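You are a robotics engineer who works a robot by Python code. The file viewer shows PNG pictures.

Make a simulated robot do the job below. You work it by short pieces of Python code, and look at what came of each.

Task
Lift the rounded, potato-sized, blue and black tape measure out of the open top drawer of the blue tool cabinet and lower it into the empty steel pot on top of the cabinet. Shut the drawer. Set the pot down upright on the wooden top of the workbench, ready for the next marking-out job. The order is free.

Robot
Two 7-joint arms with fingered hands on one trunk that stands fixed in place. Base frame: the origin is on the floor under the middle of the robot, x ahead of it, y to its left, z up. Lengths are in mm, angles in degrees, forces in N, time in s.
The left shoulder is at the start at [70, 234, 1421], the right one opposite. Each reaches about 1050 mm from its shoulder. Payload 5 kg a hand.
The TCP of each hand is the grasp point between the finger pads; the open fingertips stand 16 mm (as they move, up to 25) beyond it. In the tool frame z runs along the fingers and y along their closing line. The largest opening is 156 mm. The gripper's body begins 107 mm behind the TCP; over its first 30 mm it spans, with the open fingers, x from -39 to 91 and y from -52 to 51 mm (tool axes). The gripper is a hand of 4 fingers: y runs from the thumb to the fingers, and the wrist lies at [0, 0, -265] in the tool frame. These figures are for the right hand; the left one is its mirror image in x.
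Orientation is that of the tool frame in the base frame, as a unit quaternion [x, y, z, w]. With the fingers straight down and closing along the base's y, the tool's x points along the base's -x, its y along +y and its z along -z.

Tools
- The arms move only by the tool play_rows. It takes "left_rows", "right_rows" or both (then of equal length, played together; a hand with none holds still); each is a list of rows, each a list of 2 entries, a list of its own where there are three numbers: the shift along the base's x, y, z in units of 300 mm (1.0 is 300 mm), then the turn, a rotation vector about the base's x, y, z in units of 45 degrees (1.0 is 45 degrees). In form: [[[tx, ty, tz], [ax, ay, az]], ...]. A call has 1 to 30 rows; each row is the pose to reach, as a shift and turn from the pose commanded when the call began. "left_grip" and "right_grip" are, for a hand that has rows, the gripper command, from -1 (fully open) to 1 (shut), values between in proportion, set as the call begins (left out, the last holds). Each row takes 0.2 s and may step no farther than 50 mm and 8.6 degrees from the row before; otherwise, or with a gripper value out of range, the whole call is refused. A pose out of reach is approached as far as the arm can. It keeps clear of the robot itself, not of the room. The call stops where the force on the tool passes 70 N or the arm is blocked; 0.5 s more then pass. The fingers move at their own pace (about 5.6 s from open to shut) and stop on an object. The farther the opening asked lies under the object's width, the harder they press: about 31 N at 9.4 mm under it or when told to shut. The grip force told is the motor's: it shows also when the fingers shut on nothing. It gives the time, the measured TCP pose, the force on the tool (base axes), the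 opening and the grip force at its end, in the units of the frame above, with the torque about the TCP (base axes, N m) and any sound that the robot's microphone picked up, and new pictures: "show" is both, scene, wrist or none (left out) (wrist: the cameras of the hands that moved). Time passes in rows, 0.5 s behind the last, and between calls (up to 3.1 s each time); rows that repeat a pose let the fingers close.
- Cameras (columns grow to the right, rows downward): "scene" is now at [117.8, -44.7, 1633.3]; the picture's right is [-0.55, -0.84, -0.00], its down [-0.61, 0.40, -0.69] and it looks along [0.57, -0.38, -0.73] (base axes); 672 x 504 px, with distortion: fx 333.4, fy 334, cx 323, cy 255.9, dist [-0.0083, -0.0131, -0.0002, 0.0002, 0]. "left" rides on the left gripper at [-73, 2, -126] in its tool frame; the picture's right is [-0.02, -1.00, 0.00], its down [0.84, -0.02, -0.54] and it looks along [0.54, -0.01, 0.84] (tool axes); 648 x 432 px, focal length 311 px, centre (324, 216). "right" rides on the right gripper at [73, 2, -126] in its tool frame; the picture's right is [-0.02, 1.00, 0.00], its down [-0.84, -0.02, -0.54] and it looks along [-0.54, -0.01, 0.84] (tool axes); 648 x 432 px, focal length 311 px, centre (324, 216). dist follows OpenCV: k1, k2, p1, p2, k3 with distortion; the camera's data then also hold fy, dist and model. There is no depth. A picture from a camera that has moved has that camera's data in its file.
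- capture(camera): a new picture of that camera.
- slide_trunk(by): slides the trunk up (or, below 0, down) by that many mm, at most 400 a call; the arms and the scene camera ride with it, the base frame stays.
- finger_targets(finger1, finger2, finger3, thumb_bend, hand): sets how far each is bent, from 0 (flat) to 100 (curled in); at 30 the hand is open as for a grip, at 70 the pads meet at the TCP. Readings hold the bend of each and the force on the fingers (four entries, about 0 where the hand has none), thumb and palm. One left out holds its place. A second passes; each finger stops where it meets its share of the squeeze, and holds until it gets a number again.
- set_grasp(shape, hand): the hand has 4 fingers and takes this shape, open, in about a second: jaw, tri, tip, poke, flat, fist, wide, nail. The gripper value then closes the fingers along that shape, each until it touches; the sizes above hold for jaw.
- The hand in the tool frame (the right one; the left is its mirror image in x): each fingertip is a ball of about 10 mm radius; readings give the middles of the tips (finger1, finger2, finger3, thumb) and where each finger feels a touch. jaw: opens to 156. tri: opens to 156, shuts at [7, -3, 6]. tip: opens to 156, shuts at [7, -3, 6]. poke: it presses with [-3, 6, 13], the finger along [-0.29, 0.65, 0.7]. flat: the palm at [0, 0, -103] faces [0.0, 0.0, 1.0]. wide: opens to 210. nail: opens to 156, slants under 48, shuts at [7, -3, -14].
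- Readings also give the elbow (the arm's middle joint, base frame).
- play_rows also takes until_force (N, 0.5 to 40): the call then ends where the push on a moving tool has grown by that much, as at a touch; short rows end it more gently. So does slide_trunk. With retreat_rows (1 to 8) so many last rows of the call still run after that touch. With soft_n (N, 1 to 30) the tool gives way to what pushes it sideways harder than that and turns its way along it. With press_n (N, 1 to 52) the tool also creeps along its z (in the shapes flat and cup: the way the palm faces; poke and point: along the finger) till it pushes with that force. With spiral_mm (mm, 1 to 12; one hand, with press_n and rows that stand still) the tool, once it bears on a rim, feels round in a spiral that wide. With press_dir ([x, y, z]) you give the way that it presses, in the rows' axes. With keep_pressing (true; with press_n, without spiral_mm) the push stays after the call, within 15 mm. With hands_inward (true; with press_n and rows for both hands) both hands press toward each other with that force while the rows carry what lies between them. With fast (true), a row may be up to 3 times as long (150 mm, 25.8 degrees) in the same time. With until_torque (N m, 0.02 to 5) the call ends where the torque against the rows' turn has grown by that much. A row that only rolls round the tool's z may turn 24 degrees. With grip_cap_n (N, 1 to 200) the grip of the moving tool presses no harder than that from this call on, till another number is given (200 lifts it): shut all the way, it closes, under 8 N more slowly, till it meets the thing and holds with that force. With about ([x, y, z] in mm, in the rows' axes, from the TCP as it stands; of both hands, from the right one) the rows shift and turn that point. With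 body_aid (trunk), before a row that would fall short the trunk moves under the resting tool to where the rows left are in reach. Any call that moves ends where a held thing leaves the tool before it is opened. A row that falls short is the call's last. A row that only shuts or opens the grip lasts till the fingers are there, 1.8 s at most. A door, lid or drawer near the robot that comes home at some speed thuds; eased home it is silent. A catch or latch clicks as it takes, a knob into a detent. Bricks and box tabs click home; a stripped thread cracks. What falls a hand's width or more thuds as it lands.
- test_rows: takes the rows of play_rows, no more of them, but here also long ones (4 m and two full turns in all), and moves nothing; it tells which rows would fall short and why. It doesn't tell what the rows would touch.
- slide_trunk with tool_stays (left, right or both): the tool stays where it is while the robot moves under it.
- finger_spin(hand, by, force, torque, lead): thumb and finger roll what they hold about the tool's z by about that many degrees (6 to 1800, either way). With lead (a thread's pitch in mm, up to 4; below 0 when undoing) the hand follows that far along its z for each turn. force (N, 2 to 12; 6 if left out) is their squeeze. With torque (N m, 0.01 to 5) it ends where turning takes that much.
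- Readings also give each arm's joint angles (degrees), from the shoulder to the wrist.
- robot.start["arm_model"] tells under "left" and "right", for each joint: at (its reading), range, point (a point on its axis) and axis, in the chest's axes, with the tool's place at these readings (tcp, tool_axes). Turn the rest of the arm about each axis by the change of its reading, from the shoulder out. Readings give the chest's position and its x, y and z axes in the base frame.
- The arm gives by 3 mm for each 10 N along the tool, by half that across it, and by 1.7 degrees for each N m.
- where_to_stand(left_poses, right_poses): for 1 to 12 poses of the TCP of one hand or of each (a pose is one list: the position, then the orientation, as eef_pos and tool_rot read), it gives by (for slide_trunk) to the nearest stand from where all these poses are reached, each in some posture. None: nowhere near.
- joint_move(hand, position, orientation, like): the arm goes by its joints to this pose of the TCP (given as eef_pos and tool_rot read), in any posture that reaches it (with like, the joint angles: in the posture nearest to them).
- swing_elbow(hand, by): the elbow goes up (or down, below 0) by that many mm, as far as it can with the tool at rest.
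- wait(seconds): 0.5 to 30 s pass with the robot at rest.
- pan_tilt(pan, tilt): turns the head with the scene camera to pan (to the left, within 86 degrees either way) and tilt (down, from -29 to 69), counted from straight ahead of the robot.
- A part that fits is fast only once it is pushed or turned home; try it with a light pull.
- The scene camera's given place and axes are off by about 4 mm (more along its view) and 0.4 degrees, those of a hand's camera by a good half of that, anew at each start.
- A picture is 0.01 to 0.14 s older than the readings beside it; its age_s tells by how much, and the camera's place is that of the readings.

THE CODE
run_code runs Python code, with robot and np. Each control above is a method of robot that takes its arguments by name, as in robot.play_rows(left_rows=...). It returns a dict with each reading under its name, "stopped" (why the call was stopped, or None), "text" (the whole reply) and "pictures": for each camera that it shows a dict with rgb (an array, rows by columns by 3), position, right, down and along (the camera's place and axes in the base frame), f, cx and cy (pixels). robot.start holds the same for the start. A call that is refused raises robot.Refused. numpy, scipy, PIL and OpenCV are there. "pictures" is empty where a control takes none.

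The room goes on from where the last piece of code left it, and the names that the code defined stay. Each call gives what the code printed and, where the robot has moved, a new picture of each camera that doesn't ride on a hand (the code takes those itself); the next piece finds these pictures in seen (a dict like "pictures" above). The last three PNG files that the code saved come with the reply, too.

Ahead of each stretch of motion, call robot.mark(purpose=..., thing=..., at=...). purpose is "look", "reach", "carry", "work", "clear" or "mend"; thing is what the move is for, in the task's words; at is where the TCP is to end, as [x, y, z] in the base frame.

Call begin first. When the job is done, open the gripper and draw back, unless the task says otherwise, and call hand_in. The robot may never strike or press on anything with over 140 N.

Request:
begin()

```text
The code runs in /workdir/runs/start0.
time_s: 0.0
left_eef_pos: [615.9, -38.1, 1298.5]
left_tool_rot: [0.001, 1.0, 0.0, 0.0]
left_force: [-0.1, -0.6, -0.1]
left_torque: [0.01, 0.0, -0.04]
left_grip_width: 155.9
left_finger_force: 0.2
left_shape: jaw
left_bend: [30.0, 30.0, 30.0, 30.0]
left_finger forces: [0.1, 0.0, 0.1, 0.1, 0.0, 0.0]
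left_fingertips: [[-21.6, 88.2, 5.6], [22.1, 87.5, 5.9], [21.3, -87.6, 6.1], [-22.4, -89.0, 5.8]]
left_joint angles: [97.1, 19.4, -81.1, 73.7, -86.7, 102.6, -34.8]
left_elbow: [410.0, 320.1, 1467.3]
right_eef_pos: [322.9, -424.6, 1374.4]
right_tool_rot: [0.001, 1.0, 0.0, 0.0]
right_force: [-0.8, 0.6, -1.1]
right_torque: [0.03, -0.01, -0.01]
right_grip_width: 155.8
right_finger_force: 0.1
right_shape: jaw
right_bend: [30.0, 30.0, 30.0, 30.0]
right_finger forces: [0.0, 0.0, 0.1, 0.1, 0.0, 0.0]
right_fingertips: [[21.9, 87.3, 6.0], [-21.8, 86.7, 6.0], [-22.6, -87.2, 6.2], [22.1, -86.9, 6.4]]
right_joint angles: [51.8, 132.8, -34.4, 123.9, -55.3, 95.2, 95.2]
right_elbow: [-91.0, -500.6, 1581.7]
trunk travel left (down, up): [-807.0, 133.0]
chest position: [-0.1, 0.4, 1421.2]
chest axes: [[1.0, 0.0, -0.0001], [0.0, 1.0, 0.0002], [0.0001, -0.0002, 1.0]]
head pan, tilt: [-33.3, 46.6]
at 0 s; pictures: scene
```

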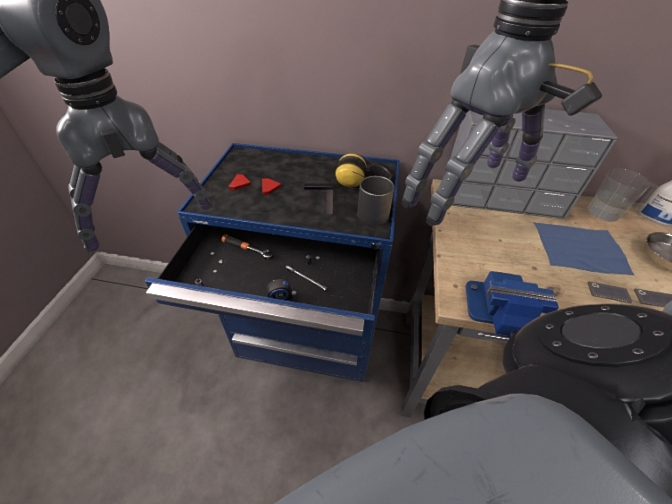

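```python
from PIL import Image
import cv2, json
print({k:v for k,v in robot.start.items() if k not in('pictures','text')})
def cam(p): return {k:v for k,v in p.items() if k!='rgb'}
P0={}
for c in ['scene','left','right']:
    r=robot.capture(camera=c); P0[c]=r['pictures'][c]; print(c,cam(P0[c]))
def save(p,name,box=None,s=1):
    im=Image.fromarray(np.asarray(p['rgb']).astype(np.uint8))
    if box: im=im.crop(box)
    if s!=1: im=im.resize((int(im.width*s),int(im.height*s)),Image.BICUBIC)
    im.save(name)
save(P0['scene'],'a.png',(130,130,430,390),4)
save(P0['left'],'b.png',None,2);save(P0['right'],'c.png',None,2)
```

```text
{'stopped': None, 'time_s': 0.0, 'left_eef_pos': [615.9, -38.1, 1298.5], 'left_tool_rot': [0.001, 1.0, 0.0, 0.0], 'left_force': [-0.1, -0.6, -0.1], 'left_torque': [0.01, 0.0, -0.04], 'left_grip_width': 155.9, 'left_finger_force': 0.2, 'left_shape': 'jaw', 'left_bend': [30.0, 30.0, 30.0, 30.0], 'left_finger forces': [0.1, 0.0, 0.1, 0.1, 0.0, 0.0], 'left_fingertips': [[-21.6, 88.2, 5.6], [22.1, 87.5, 5.9], [21.3, -87.6, 6.1], [-22.4, -89.0, 5.8]], 'left_joint angles': [97.1, 19.4, -81.1, 73.7, -86.7, 102.6, -34.8], 'left_elbow': [410.0, 320.1, 1467.3], 'right_eef_pos': [322.9, -424.6, 1374.4], 'right_tool_rot': [0.001, 1.0, 0.0, 0.0], 'right_force': [-0.8, 0.6, -1.1], 'right_torque': [0.03, -0.01, -0.01], 'right_grip_width': 155.8, 'right_finger_force': 0.1, 'right_shape': 'jaw', 'right_bend': [30.0, 30.0, 30.0, 30.0], 'right_finger forces': [0.0, 0.0, 0.1, 0.1, 0.0, 0.0], 'right_fingertips': [[21.9, 87.3, 6.0], [-21.8, 86.7, 6.0], [-22.6, -87.2, 6.2], [22.1, -86.9, 6.4]], 'right_joint angles': [51.8, 132.8, -34.4, 123.9, -55.3, 95.2, 95.2], 'right_elbow': [-91.0, -500.6, 1581.7], 'trunk travel left (down, up)': [-807.0, 133.0], 'chest position': [-0.1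, 0.4, 1421.2], 'chest axes': [[1.0, 0.0, -0.0001], [0.0, 1.0, 0.0002], [0.0001, -0.0002, 1.0]], 'head pan, tilt': [-33.3, 46.6], 'arm_model': {'left': {'at': [97.07, 19.41, -81.1, 73.66, -86.66, 102.63, -34.84], 'range': [[-66.0, 170.0], [-23.0, 147.0], [-147.0, 147.0], [2.0, 144.0], [-164.0, 164.0], [-115.0, 115.0], [-172.0, 172.0]], 'point': [[69.8, 157.2, 0.1], [69.8, 233.8, 0.0], [168.5, 268.9, 12.3], [408.8, 320.0, 47.2], [510.9, 230.8, 78.7], [615.4, -38.0, 141.6], [615.5, -38.1, 86.6]], 'axis': [[0.0, -1.0, 0.0002], [-0.1232, 0.0002, 0.9924], [-0.936, -0.3323, -0.1161], [0.1727, -0.1461, -0.9741], [-0.5576, 0.8007, -0.2189], [0.8206, 0.5715, -0.0001], [-0.0001, 0.0003, 1.0]], 'slides': [False, False, False, False, False, False, False], 'tcp': [615.5, -38.1, -123.0], 'tool_axes': [[-1.0, -0.0003, -0.0001], [-0.0003, 1.0, -0.0003], [0.0001, -0.0003, -1.0]]}, 'right': {'at': [51.81, 132.78, -34.43, 123.92, -55.3, 95.18, 95.21], 'range': [[-66.0, 170.0], [-23.0, 147.0], [-147.0, 147.0], [2.0, 144.0], [-164.0, 164.0], [-115.0, 115.0], [-172.0, 172.0]], 'point': [[69.8, -156.7, 0.1], [69.8, -233.3, 0.1], [13.5, -310.7, 44.4], [-90.3, -503.8, 160.6], [44.6, -518.6, 191.5], [323.3, -424.9, 217.5], [323.4, -424.9, 162.5]], 'axis': [[0.0, -1.0, 0.0002], [-0.6181, -0.0001, -0.7861], [-0.5339, -0.7339, 0.4199], [-0.1263, 0.5603, 0.8186], [0.9917, 0.091, 0.0908], [-0.0913, 0.9958, -0.0003], [0.0005, -0.0003, -1.0]], 'slides': [False, False, False, False, False, False, False], 'tcp': [323.5, -424.9, -47.1], 'tool_axes': [[-1.0, -0.0006, -0.0005], [-0.0006, 1.0, -0.0003], [0.0005, -0.0003, -1.0]]}}}
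scene {'position': array([ 117.8,  -44.7, 1633.3]), 'right': array([-5.492e-01, -8.357e-01, -1.000e-04]), 'down': array([-0.6074,  0.3992, -0.6868]), 'along': array([ 0.574 , -0.3771, -0.7268]), 'f': 333.4, 'cx': 323.0, 'cy': 255.9, 'fy': 334.0, 'dist': array([-0.0083, -0.0131, -0.0002,  0.0002,  0.    ]), 'model': 'radial', 'age_s': 0.035}
left {'position': array([ 686.8,  -37.6, 1424.4]), 'right': array([ 2.380e-02, -9.997e-01, -6.000e-04]), 'down': array([-0.8387, -0.0203,  0.5442]), 'along': array([-0.544 , -0.0125, -0.839 ]), 'f': 310.6, 'cx': 324.0, 'cy': 216.0, 'age_s': 0.054}
right {'position': array([ 250.6, -424.6, 1499.5]), 'right': array([ 2.500e-02,  9.997e-01, -3.000e-04]), 'down': array([ 0.8386, -0.0208,  0.5443]), 'along': array([ 0.5442, -0.0139, -0.8388]), 'f': 310.6, 'cx': 324.0, 'cy': 216.0, 'age_s': 0.035}
at 0 s; pictures: a.png, b.png, c.png
```

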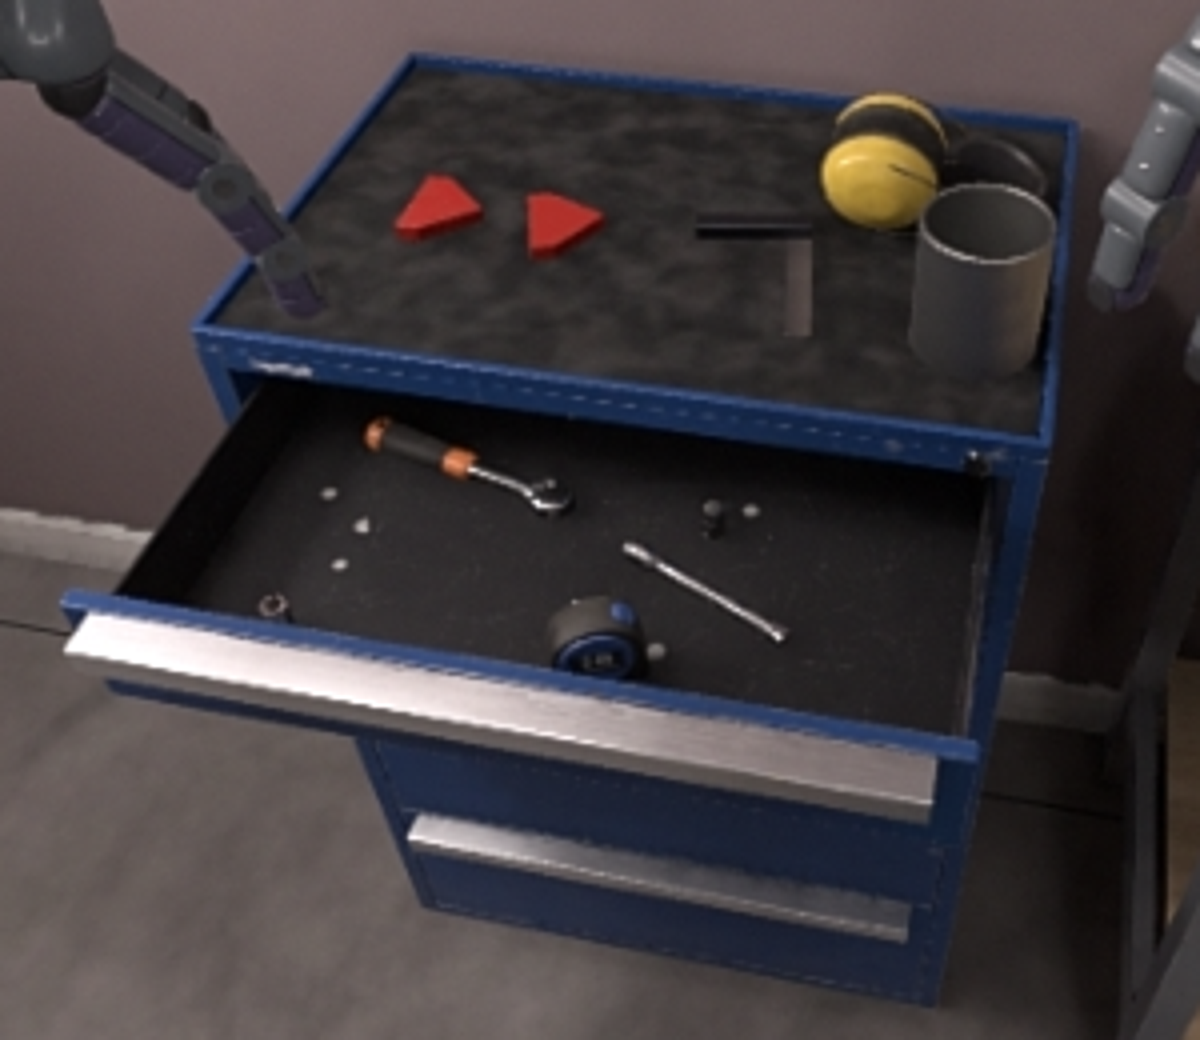

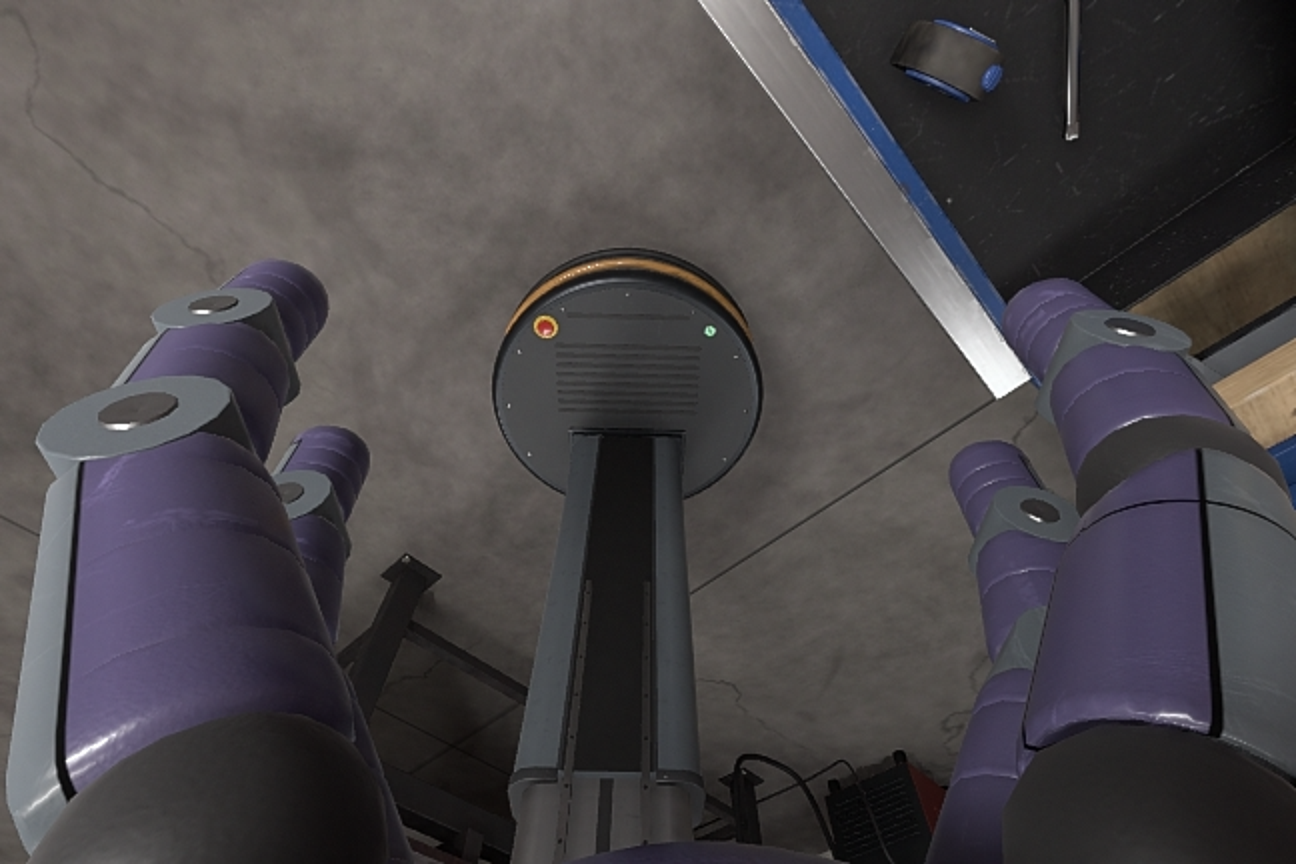

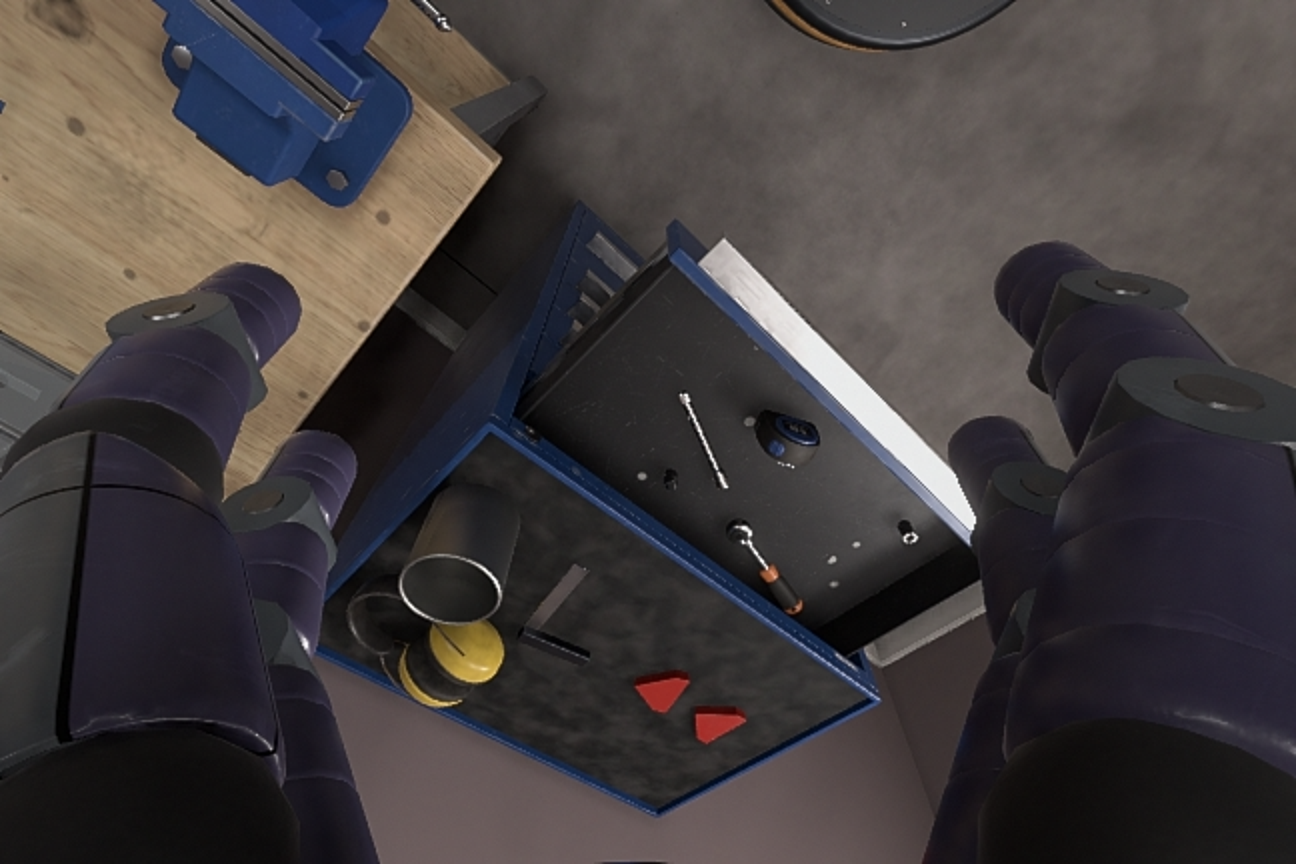

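```python
from PIL import ImageDraw
from scipy.spatial.transform import Rotation as R
from scipy.optimize import least_squares
np.set_printoptions(precision=1,suppress=True)
def avg(c,n=6):
    ps=[robot.capture(camera=c)['pictures'][c] for _ in range(n)]
    p=dict(ps[-1]); p['rgb']=np.mean([np.asarray(q['rgb'],float) for q in ps],0); return p
def ray(p,u,v):
    if 'dist' in p and p['dist'] is not None:
        K=np.array([[p['f'],0,p['cx']],[0,p.get('fy',p['f']),p['cy']],[0,0,1.]])
        x,y=cv2.undistortPoints(np.array([[[u,v]]],float),K,np.array(p['dist'],float))[0,0]
    else: x,y=(u-p['cx'])/p['f'],(v-p['cy'])/p['f']
    d=np.array(p['along'])+x*np.array(p['right'])+y*np.array(p['down'])
    return np.array(p['position'],float),d/np.linalg.norm(d)
def proj(p,X):
    X=np.atleast_2d(np.array(X,float))-p['position']
    c=np.stack([X@p['right'],X@p['down'],X@p['along']],1)
    if 'dist' in p and p['dist'] is not None:
        K=np.array([[p['f'],0,p['cx']],[0,p.get('fy',p['f']),p['cy']],[0,0,1.]])
        return cv2.projectPoints(c,np.zeros(3),np.zeros(3),K,np.array(p['dist'],float))[0][:,0]
    return np.stack([p['cx']+p['f']*c[:,0]/c[:,2],p['cy']+p['f']*c[:,1]/c[:,2]],1)
def onz(p,u,v,z):
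    o,d=ray(p,u,v); return o+d*(z-o[2])/d[2]
def tri(*obs):
    A=np.zeros((3,3));b=np.zeros(3);rs=[]
    for p,u,v in obs:
        o,d=ray(p,u,v);M=np.eye(3)-np.outer(d,d);A+=M;b+=M@o;rs.append((o,M))
    X=np.linalg.solve(A,b)
    return X,[round(float(np.linalg.norm(M@(X-o))),1) for o,M in rs]
def zoom(p,name,box,s,g=1.0,pts=None,lines=None,step=10):
    a=(np.clip(np.asarray(p['rgb'],float)/255,0,1)**g*255).astype(np.uint8)
    im=Image.fromarray(a).crop(box); im=im.resize((int(im.width*s),int(im.height*s)),Image.BICUBIC)
    d=ImageDraw.Draw(im)
    f=lambda q:((q[0]+.5-box[0])*s,(q[1]+.5-box[1])*s)
    for u in range(-(-box[0]//step)*step,box[2],step):
        x=f((u,0))[0]; d.line([x,0,x,8],fill='yellow'); d.text((x+2,8),str(u),fill='yellow')
    for v in range(-(-box[1]//step)*step,box[3],step):
        y=f((0,v))[1]; d.line([0,y,8,y],fill='yellow'); d.text((10,y-4),str(v),fill='yellow')
    if pts is not None:
        for q in proj(p,pts):
            x,y=f(q); d.ellipse([x-2,y-2,x+2,y+2],outline='red')
    if lines is not None:
        for L in lines: d.line([f(q) for q in proj(p,L)],fill='lime')
    im.save(name)
for c in P0: P0[c]=avg(c)
S,Lc,Rc=P0['scene'],P0['left'],P0['right']
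zoom(S,'a.png',(250,262,320,317),14,0.6)
zoom(Lc,'b.png',(430,0,520,70),11,0.6)
zoom(Rc,'c.png',(360,190,430,245),14,0.6)
sc=lambda x,y:(S,130+x/4-.5,130+y/4-.5)
rc=lambda x,y:(Rc,x/2-.5,y/2-.5)
lc=lambda x,y:(Lc,x/2-.5,y/2-.5)
for n,o in dict(cabFR=(sc(1050,442),rc(494,417)),cabFL=(sc(194,325),rc(881,699)),cabBL=(sc(412,54),rc(657,817)),
   handleR=(sc(932,806),rc(724,238),lc(998,398)),frontR=(sc(977,745),rc(672,255)),ext1=(sc(782,636),rc(684,395),lc(1072,136)),ext2=(sc(628,548),rc(724,485)),
   coin=(sc(751,511),rc(642,476)),coin2=(sc(340,565),rc(856,545)),coin3=(sc(329,494),rc(834,584)),button=(sc(621,611),rc(776,449),lc(992,78)),
   potc=(sc(986,223),rc(450,589)),benchFL=((S,435,319),rc(501,157))).items():
    print(n,*tri(*o))
```

```text
cabFR [ 578.7 -587.9  969.1] [6.0, 6.0]
cabFL [1058.6 -114.8  965.4] [1.9, 1.9]
cabBL [1403.8 -439.3  951.9] [2.4, 2.4]
handleR [ 413.2 -358.7  929.9] [5.7, 3.0, 3.8]
frontR [ 431.7 -406.6  923.4] [4.5, 4.5]
ext1 [ 621.2 -389.7  849.9] [6.3, 3.1, 4.3]
ext2 [ 772.  -336.   833.2] [2.3, 2.3]
coin [ 763.7 -447.1  819.5] [1.7, 1.7]
coin2 [ 891.4 -137.5  825.6] [0.4, 0.4]
coin3 [ 972.6 -158.3  824.9] [0.5, 0.5]
button [ 665.  -284.   904.1] [6.7, 3.8, 3.7]
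potc [ 738.1 -645.5 1044.1] [2.1, 2.1]
benchFL [ 353.4 -562.4  875.3] [7.5, 7.5]
at 0 s; pictures: a.png, b.png, c.png
```

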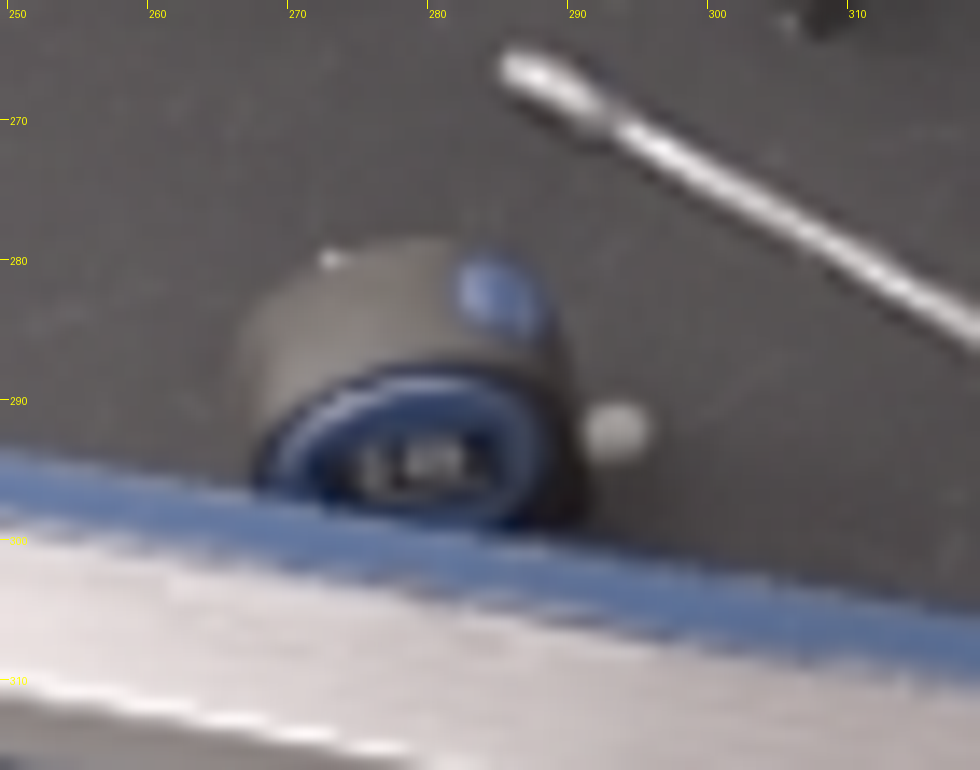

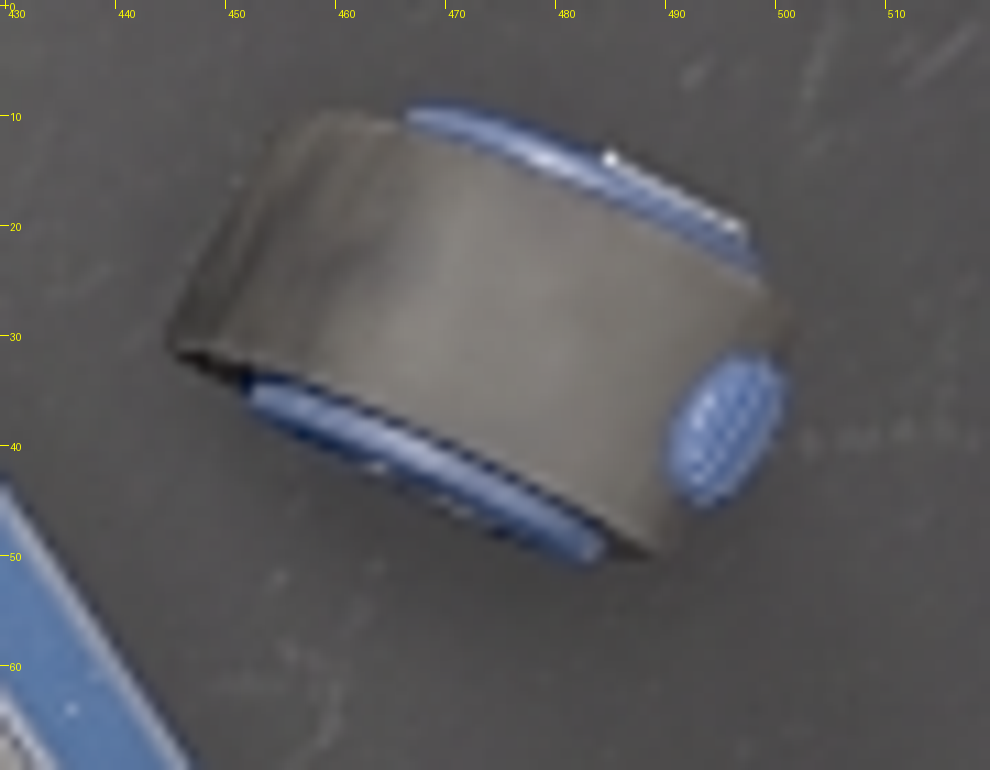

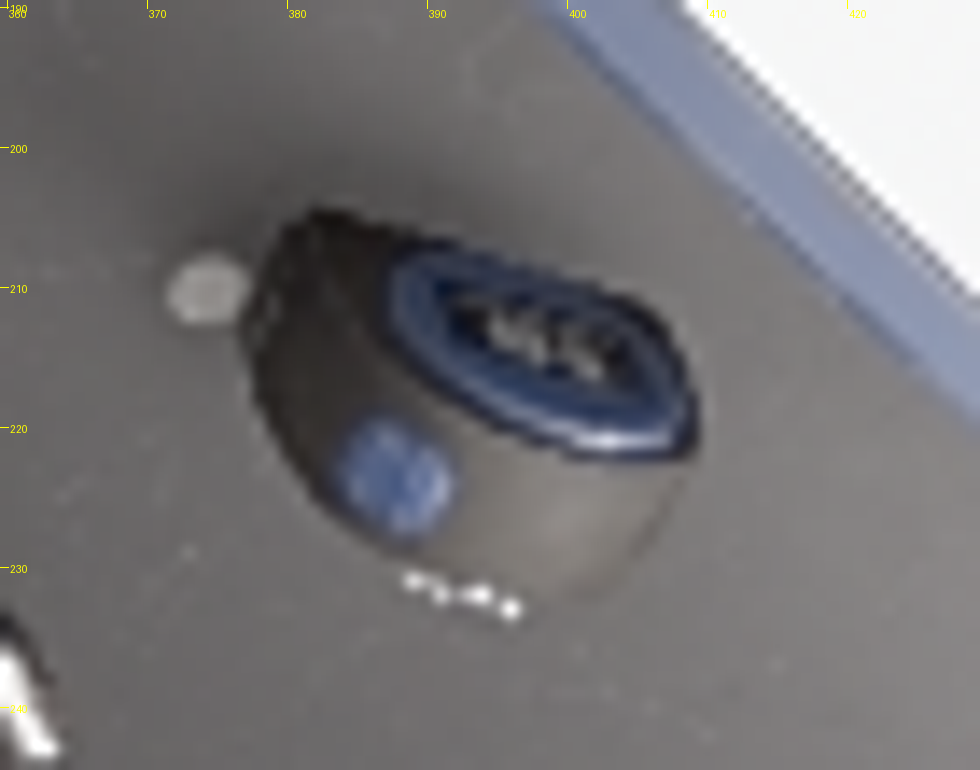

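```python
zoom(S,'a.png',(320,145,440,255),9,0.7)
zoom(Rc,'b.png',(150,195,300,365),6,0.6)
zoom(Rc,'c.png',(300,100,500,360),4,0.6,step=20)
```

```text
at 0 s; pictures: a.png, b.png, c.png
```

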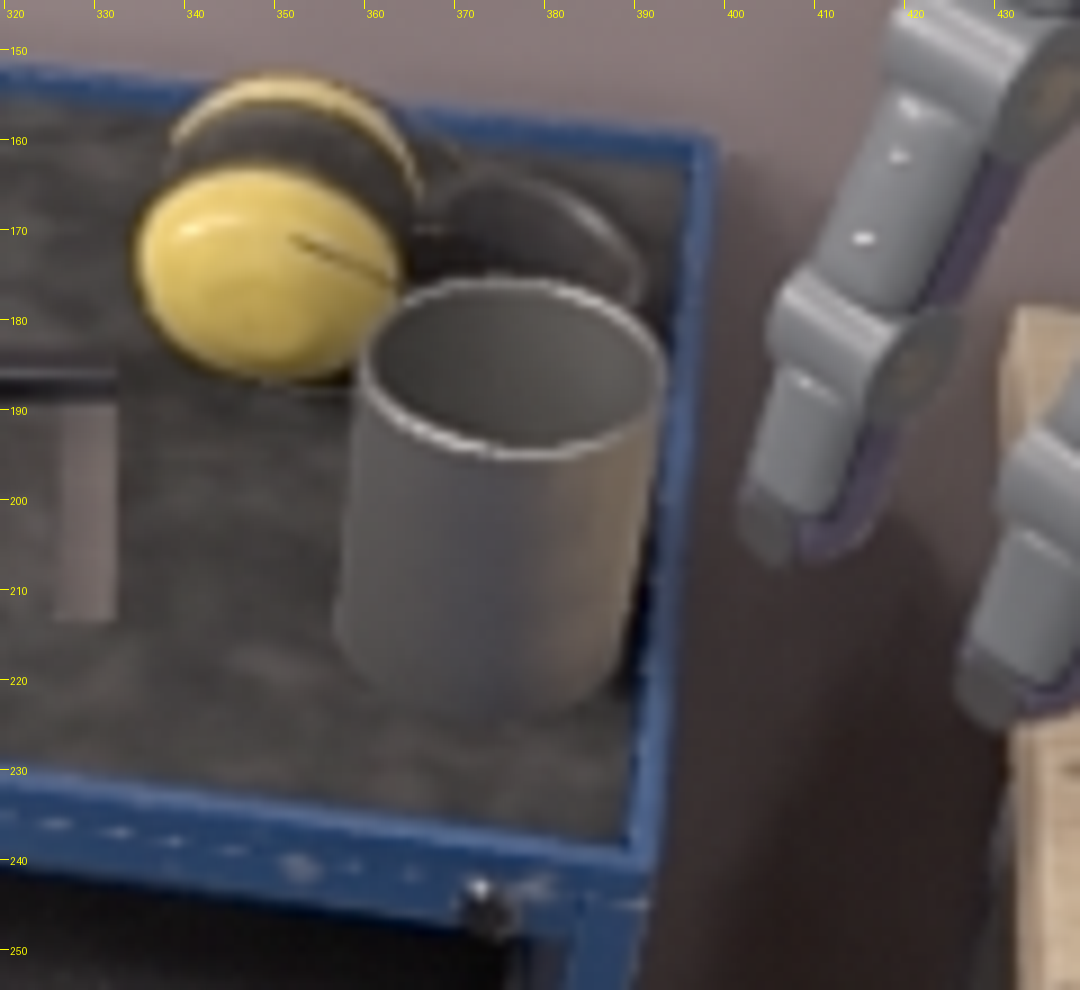

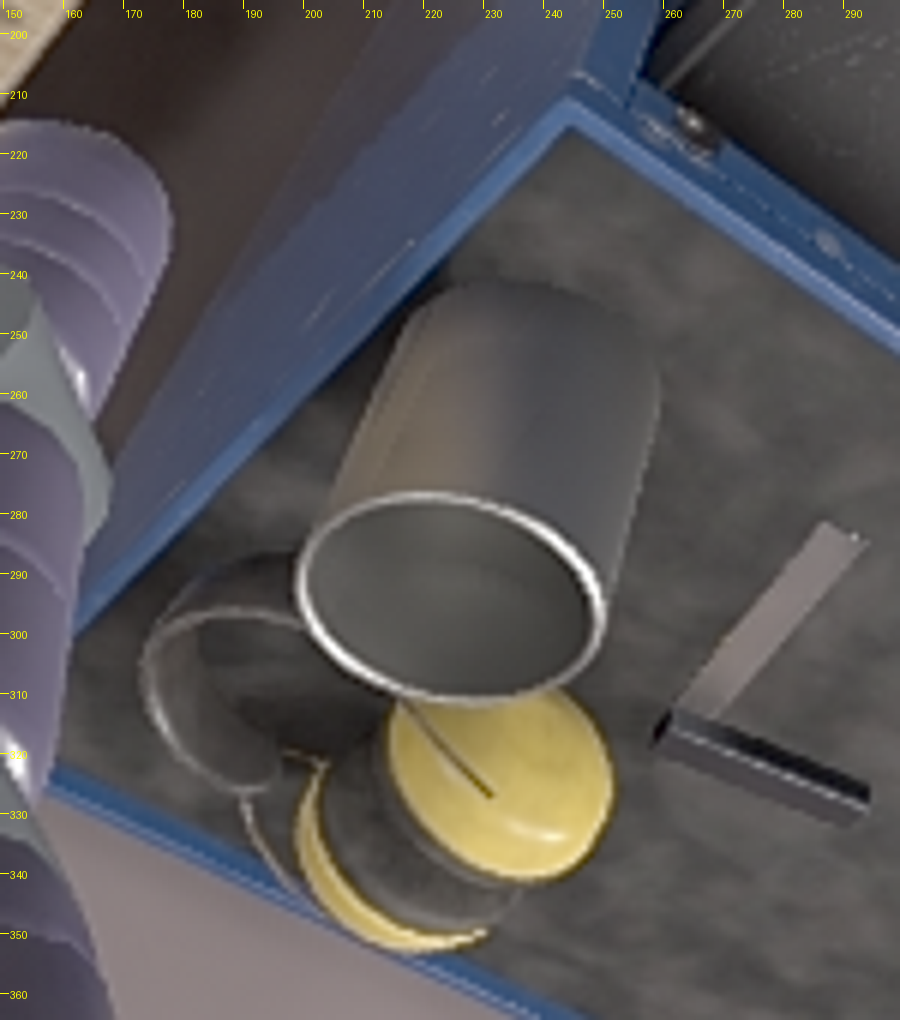

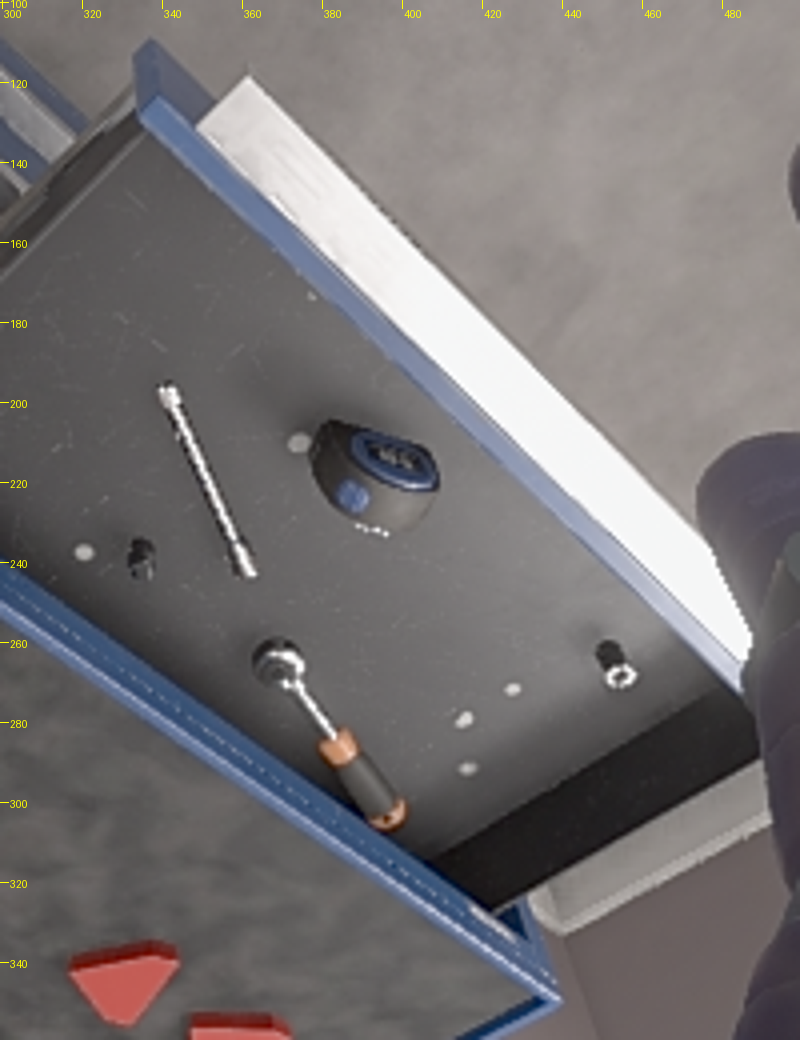

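```python
zoom(S,'a.png',(140,200,400,390),5,0.7,step=20)
zoom(Lc,'b.png',(340,0,648,260),4,0.6,step=20)
zoom(S,'c.png',(400,100,672,360),4,0.9,step=20)
```

```text
at 0 s; pictures: a.png, b.png, c.png
```

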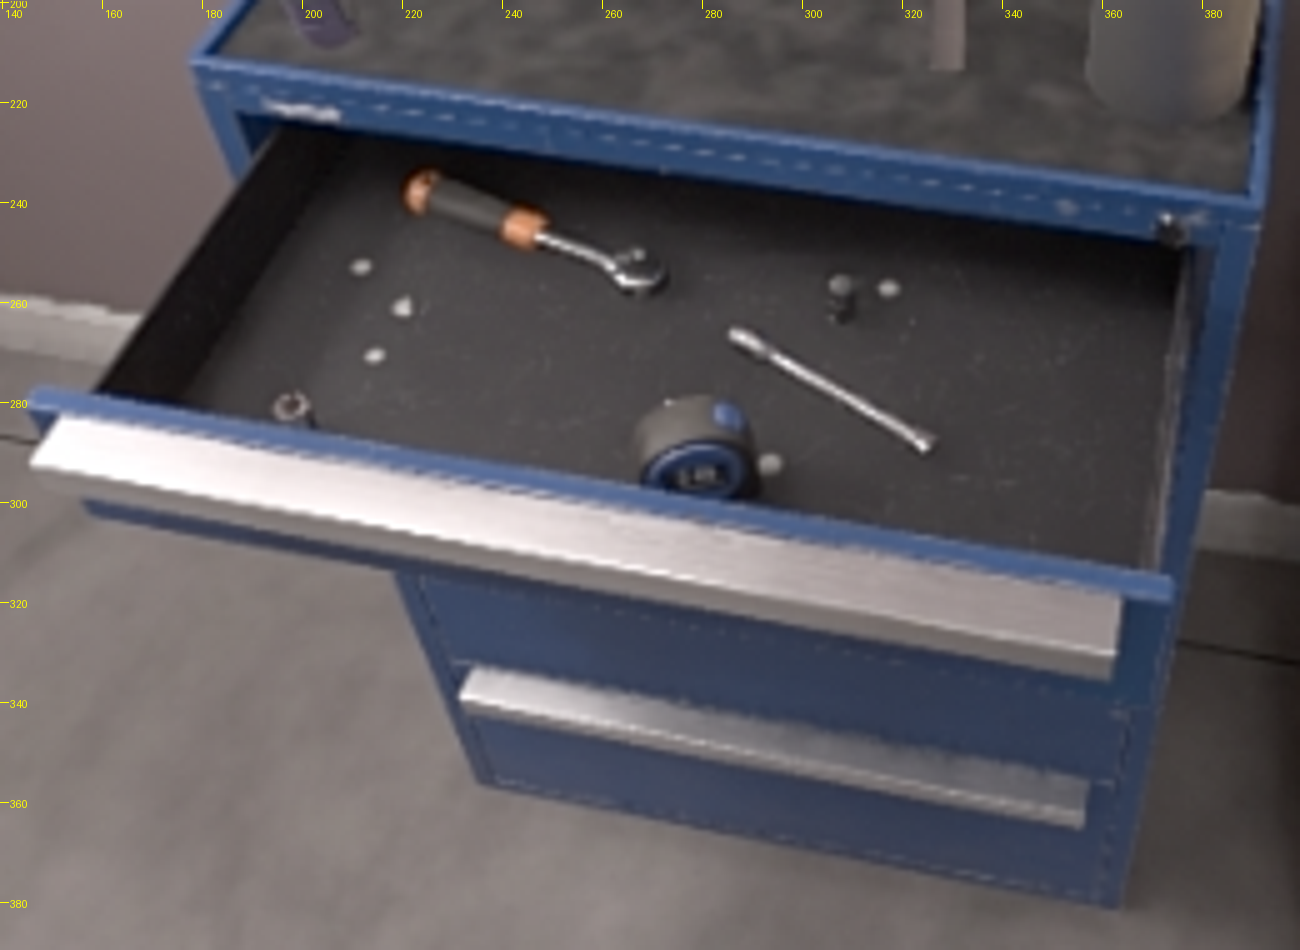

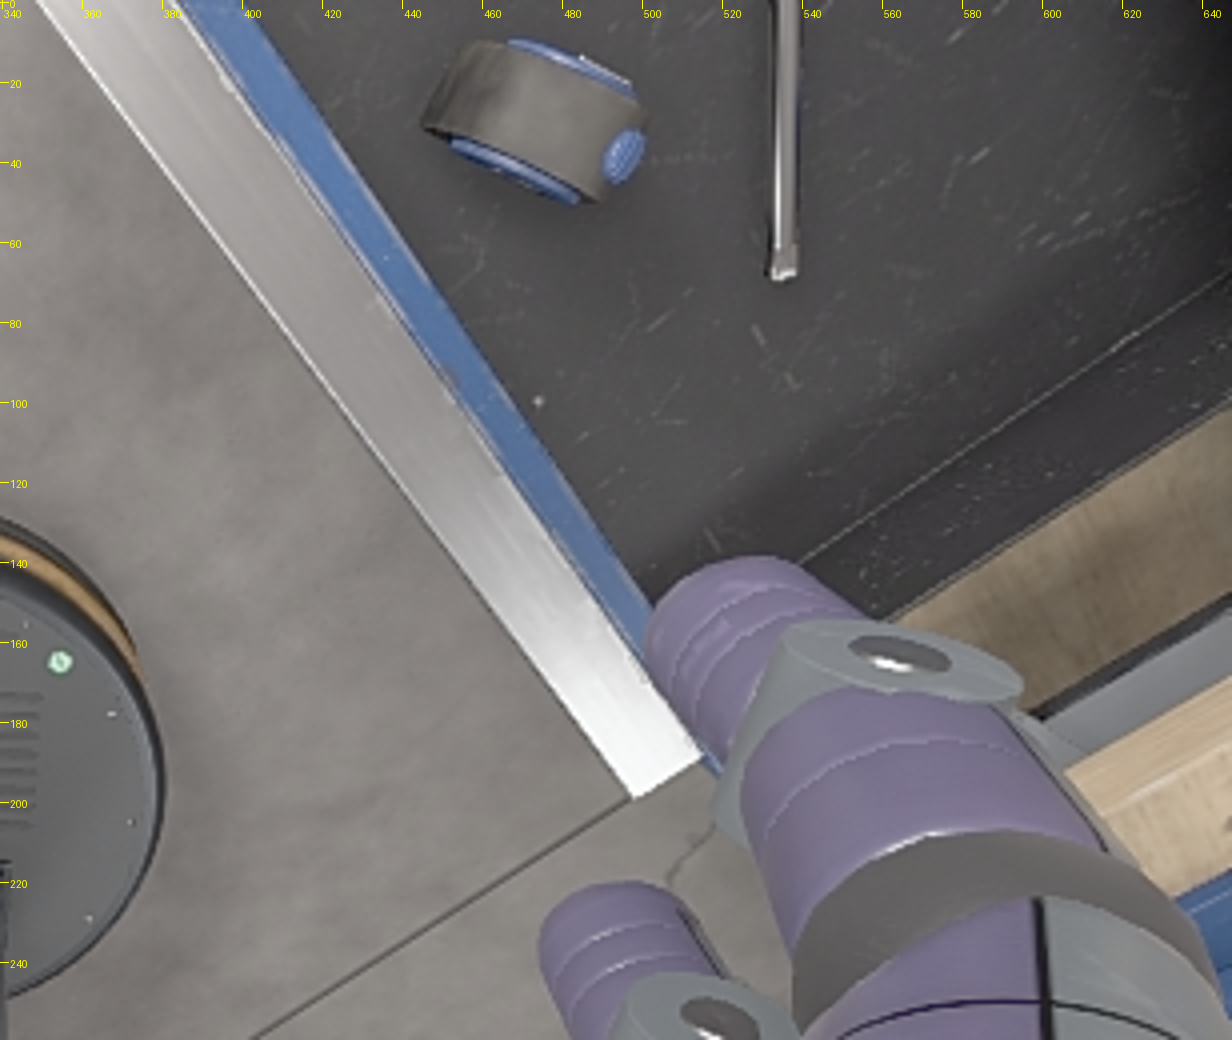

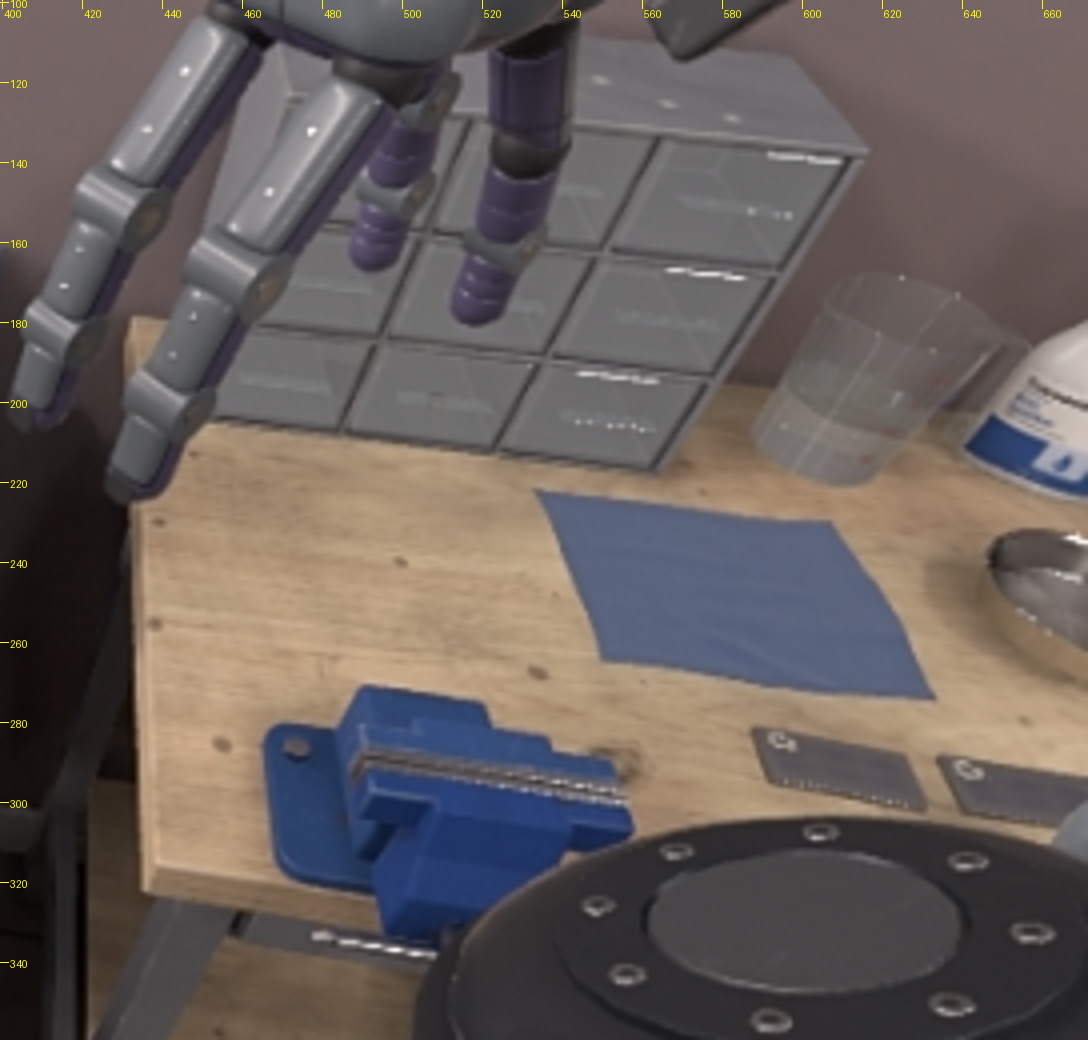

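```python
def Z(c,bx,by,s): return lambda x,y:(c,bx+x/s-.5,by+y/s-.5)
s1=Z('scene',140,200,5);s2=Z('scene',400,100,4);s3=Z('scene',320,145,9)
r1=Z('right',300,100,4);r2=Z('right',0,0,2);r3=Z('right',150,195,6);l1=Z('left',340,0,4)
OBS=dict(coinA=[s1(889,288),r1(84,552)],coinB=[s1(375,355),r1(513,689)],coinC=[s1(362,267),r1(468,769)],coinD=[s1(403,307),r1(464,720)],coinE=[s1(770,464),r1(299,443)],
 sock=[s1(291,406),r1(621,676)],hRo=[s1(1115,653),r1(248,76),l1(636,798)],hRi=[s1(1121,596),r1(197,127),l1(702,757)],button=[s1(727,414),r1(353,496),l1(624,156)],
 FL=[s1(192,63),r1(562,1000)],speck=[r1(312,296),l1(539,401)],FRin=[s3(628,847),r3(572,125)],BL=[('scene',232.5,143),r2(657,817)],
 k1=[s2(222,745),r2(383,217)],k2=[s2(155,624),r2(363,325)],k3=[s2(159,522),r2(303,394)],k4=[s2(401,562),r2(129,274)],k5=[s2(538,673),r2(76,126)],bolt=[s2(296,747),r2(337,180)],
 sq1=[s3(55,620),r3(868,543)],sq2=[s3(117,621),r3(824,521)],spot=[s3(301,867),r3(827,243)],wire=[s3(290,238),r3(492,797)],
 ext1=[s1(926,444),r1(168,392),l1(784,266)],foot=[s1(1125,912),r2(580,201)])
groups=[['coinA','coinB','coinC','coinD','coinE','speck'],['k1','k2','k3','k4','k5'],['FL','FRin','BL'],['sq1','sq2']]
def adj(p,d):
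    q=dict(p);Rm=R.from_rotvec(np.radians(d[3:])).as_matrix()
    q['position']=p['position']+d[:3]
    for k in('right','down','along'): q[k]=Rm@p[k]
    return q
names=list(OBS);cams=['scene','left','right']
X0=np.array([tri(*[(P0[c],u,v) for c,u,v in OBS[n]])[0] for n in names])
def res(x):
    C={c:adj(P0[c],x[6*i:6*i+6]) for i,c in enumerate(cams)};X=dict(zip(names,x[18:].reshape(-1,3)));r=[]
    for n in names:
        for c,u,v in OBS[n]: r+=list((proj(C[c],X[n])[0]-[u,v])/0.4)
    for g in groups:
        z=np.array([X[n][2] for n in g]); r+=list((z-z.mean())/0.7)
    r.append(X['foot'][2]/10)
    r+=list(x[:3]/3.5)+list(x[3:6]/.35)
    for i in(6,12): r+=list(x[i:i+3]/2)+list(x[i+3:i+6]/.22)
    return np.array(r)
so=least_squares(res,np.r_[np.zeros(18),X0.ravel()],loss='soft_l1')
print(so.cost);print(np.round(so.x[:18].reshape(3,6),2).tolist())
X=dict(zip(names,so.x[18:].reshape(-1,3)))
C={c:adj(P0[c],so.x[6*i:6*i+6]) for i,c in enumerate(cams)}
for n in names: print(n,X[n],[np.round(proj(C[c],X[n])[0]-[u,v],1).tolist() for c,u,v in OBS[n]])
st=robot.start
tips=[]
for h in('left','right'):
    tips+=list(np.array(st[h+'_eef_pos'])+R.from_quat(st[h+'_tool_rot']).apply(st[h+'_fingertips']))
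zoom(C['scene'],'a.png',(390,130,550,240),6,0.7,pts=tips)
zoom(C['scene'],'b.png',(60,150,230,260),6,0.7,pts=tips)
```

```text
9.969700061232594
[[-9.6, -2.72, -0.28, -0.17, -0.29, -0.2], [0.32, 0.44, -0.35, 0.15, 0.0, 0.0], [0.82, 0.28, 0.3, -0.1, 0.06, -0.06]]
coinA [ 747.2 -447.9  838.6] [[0.0, 0.1], [0.0, 0.0]]
coinB [ 877.5 -144.5  838.6] [[0.0, 0.2], [-0.0, 0.1]]
coinC [ 957.5 -165.7  838.6] [[-0.0, -0.0], [-0.0, -0.0]]
coinD [ 907.3 -175.2  838.5] [[0.1, 0.1], [0.1, 0.1]]
coinE [ 665.2 -310.4  838.5] [[0.0, -0.0], [0.0, -0.0]]
sock [840.1 -84.8 866.7] [[-0.0, -0.0], [-0.0, -0.0]]
hRo [ 411.3 -361.7  928.9] [[-0.1, -0.0], [-0.1, -0.0], [-0.1, 0.1]]
hRi [ 433.9 -383.9  929.9] [[0.1, 0.1], [0.2, -0.0], [0.2, -0.1]]
button [ 663.8 -287.   900.9] [[0.3, 0.4], [0.2, 0.1], [0.1, -0.1]]
FL [1048.  -120.6  970.7] [[-0.1, 0.0], [-0.1, -0.1]]
speck [ 564.5 -309.4  838.6] [[-0.1, 0.0], [-0.1, 0.0]]
FRin [ 588.2 -594.8  970.6] [[-0.0, -0.0], [-0.0, -0.0]]
BL [1368.9 -440.6  970.5] [[0.2, 0.1], [0.1, 0.1]]
k1 [ 391.8 -679.5  899.3] [[0.0, 0.0], [0.0, 0.0]]
k2 [ 499.7 -728.4  899.3] [[0.2, 0.1], [0.0, 0.1]]
k3 [ 579.3 -817.7  899.4] [[0.0, 0.2], [-0.0, 0.1]]
k4 [ 439.8 -945.1  899.3] [[-0.0, -0.1], [0.0, -0.1]]
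k5 [ 308.1 -927.9  899.3] [[-0.1, -0.0], [-0.0, -0.0]]
bolt [ 354.7 -703.5  919. ] [[0.1, 0.1], [0.0, 0.1]]
sq1 [ 793.9 -511.1  963.2] [[0.0, -0.3], [0.1, -0.2]]
sq2 [ 781.  -527.9  963.3] [[-0.2, -0.2], [-0.1, -0.2]]
spot [ 656.3 -516.8  948.3] [[0.0, 0.1], [0.0, 0.1]]
wire [ 858.4 -657.4 1032.1] [[-0.0, -0.2], [0.0, -0.1]]
ext1 [ 622.7 -393.6  845.4] [[-0.1, -0.3], [-0.2, 0.0], [-0.2, 0.1]]
foot [ 575.3 -596.5    3.7] [[-1.2, -0.1], [-0.3, -0.4]]
at 0 s; pictures: a.png, b.png
```

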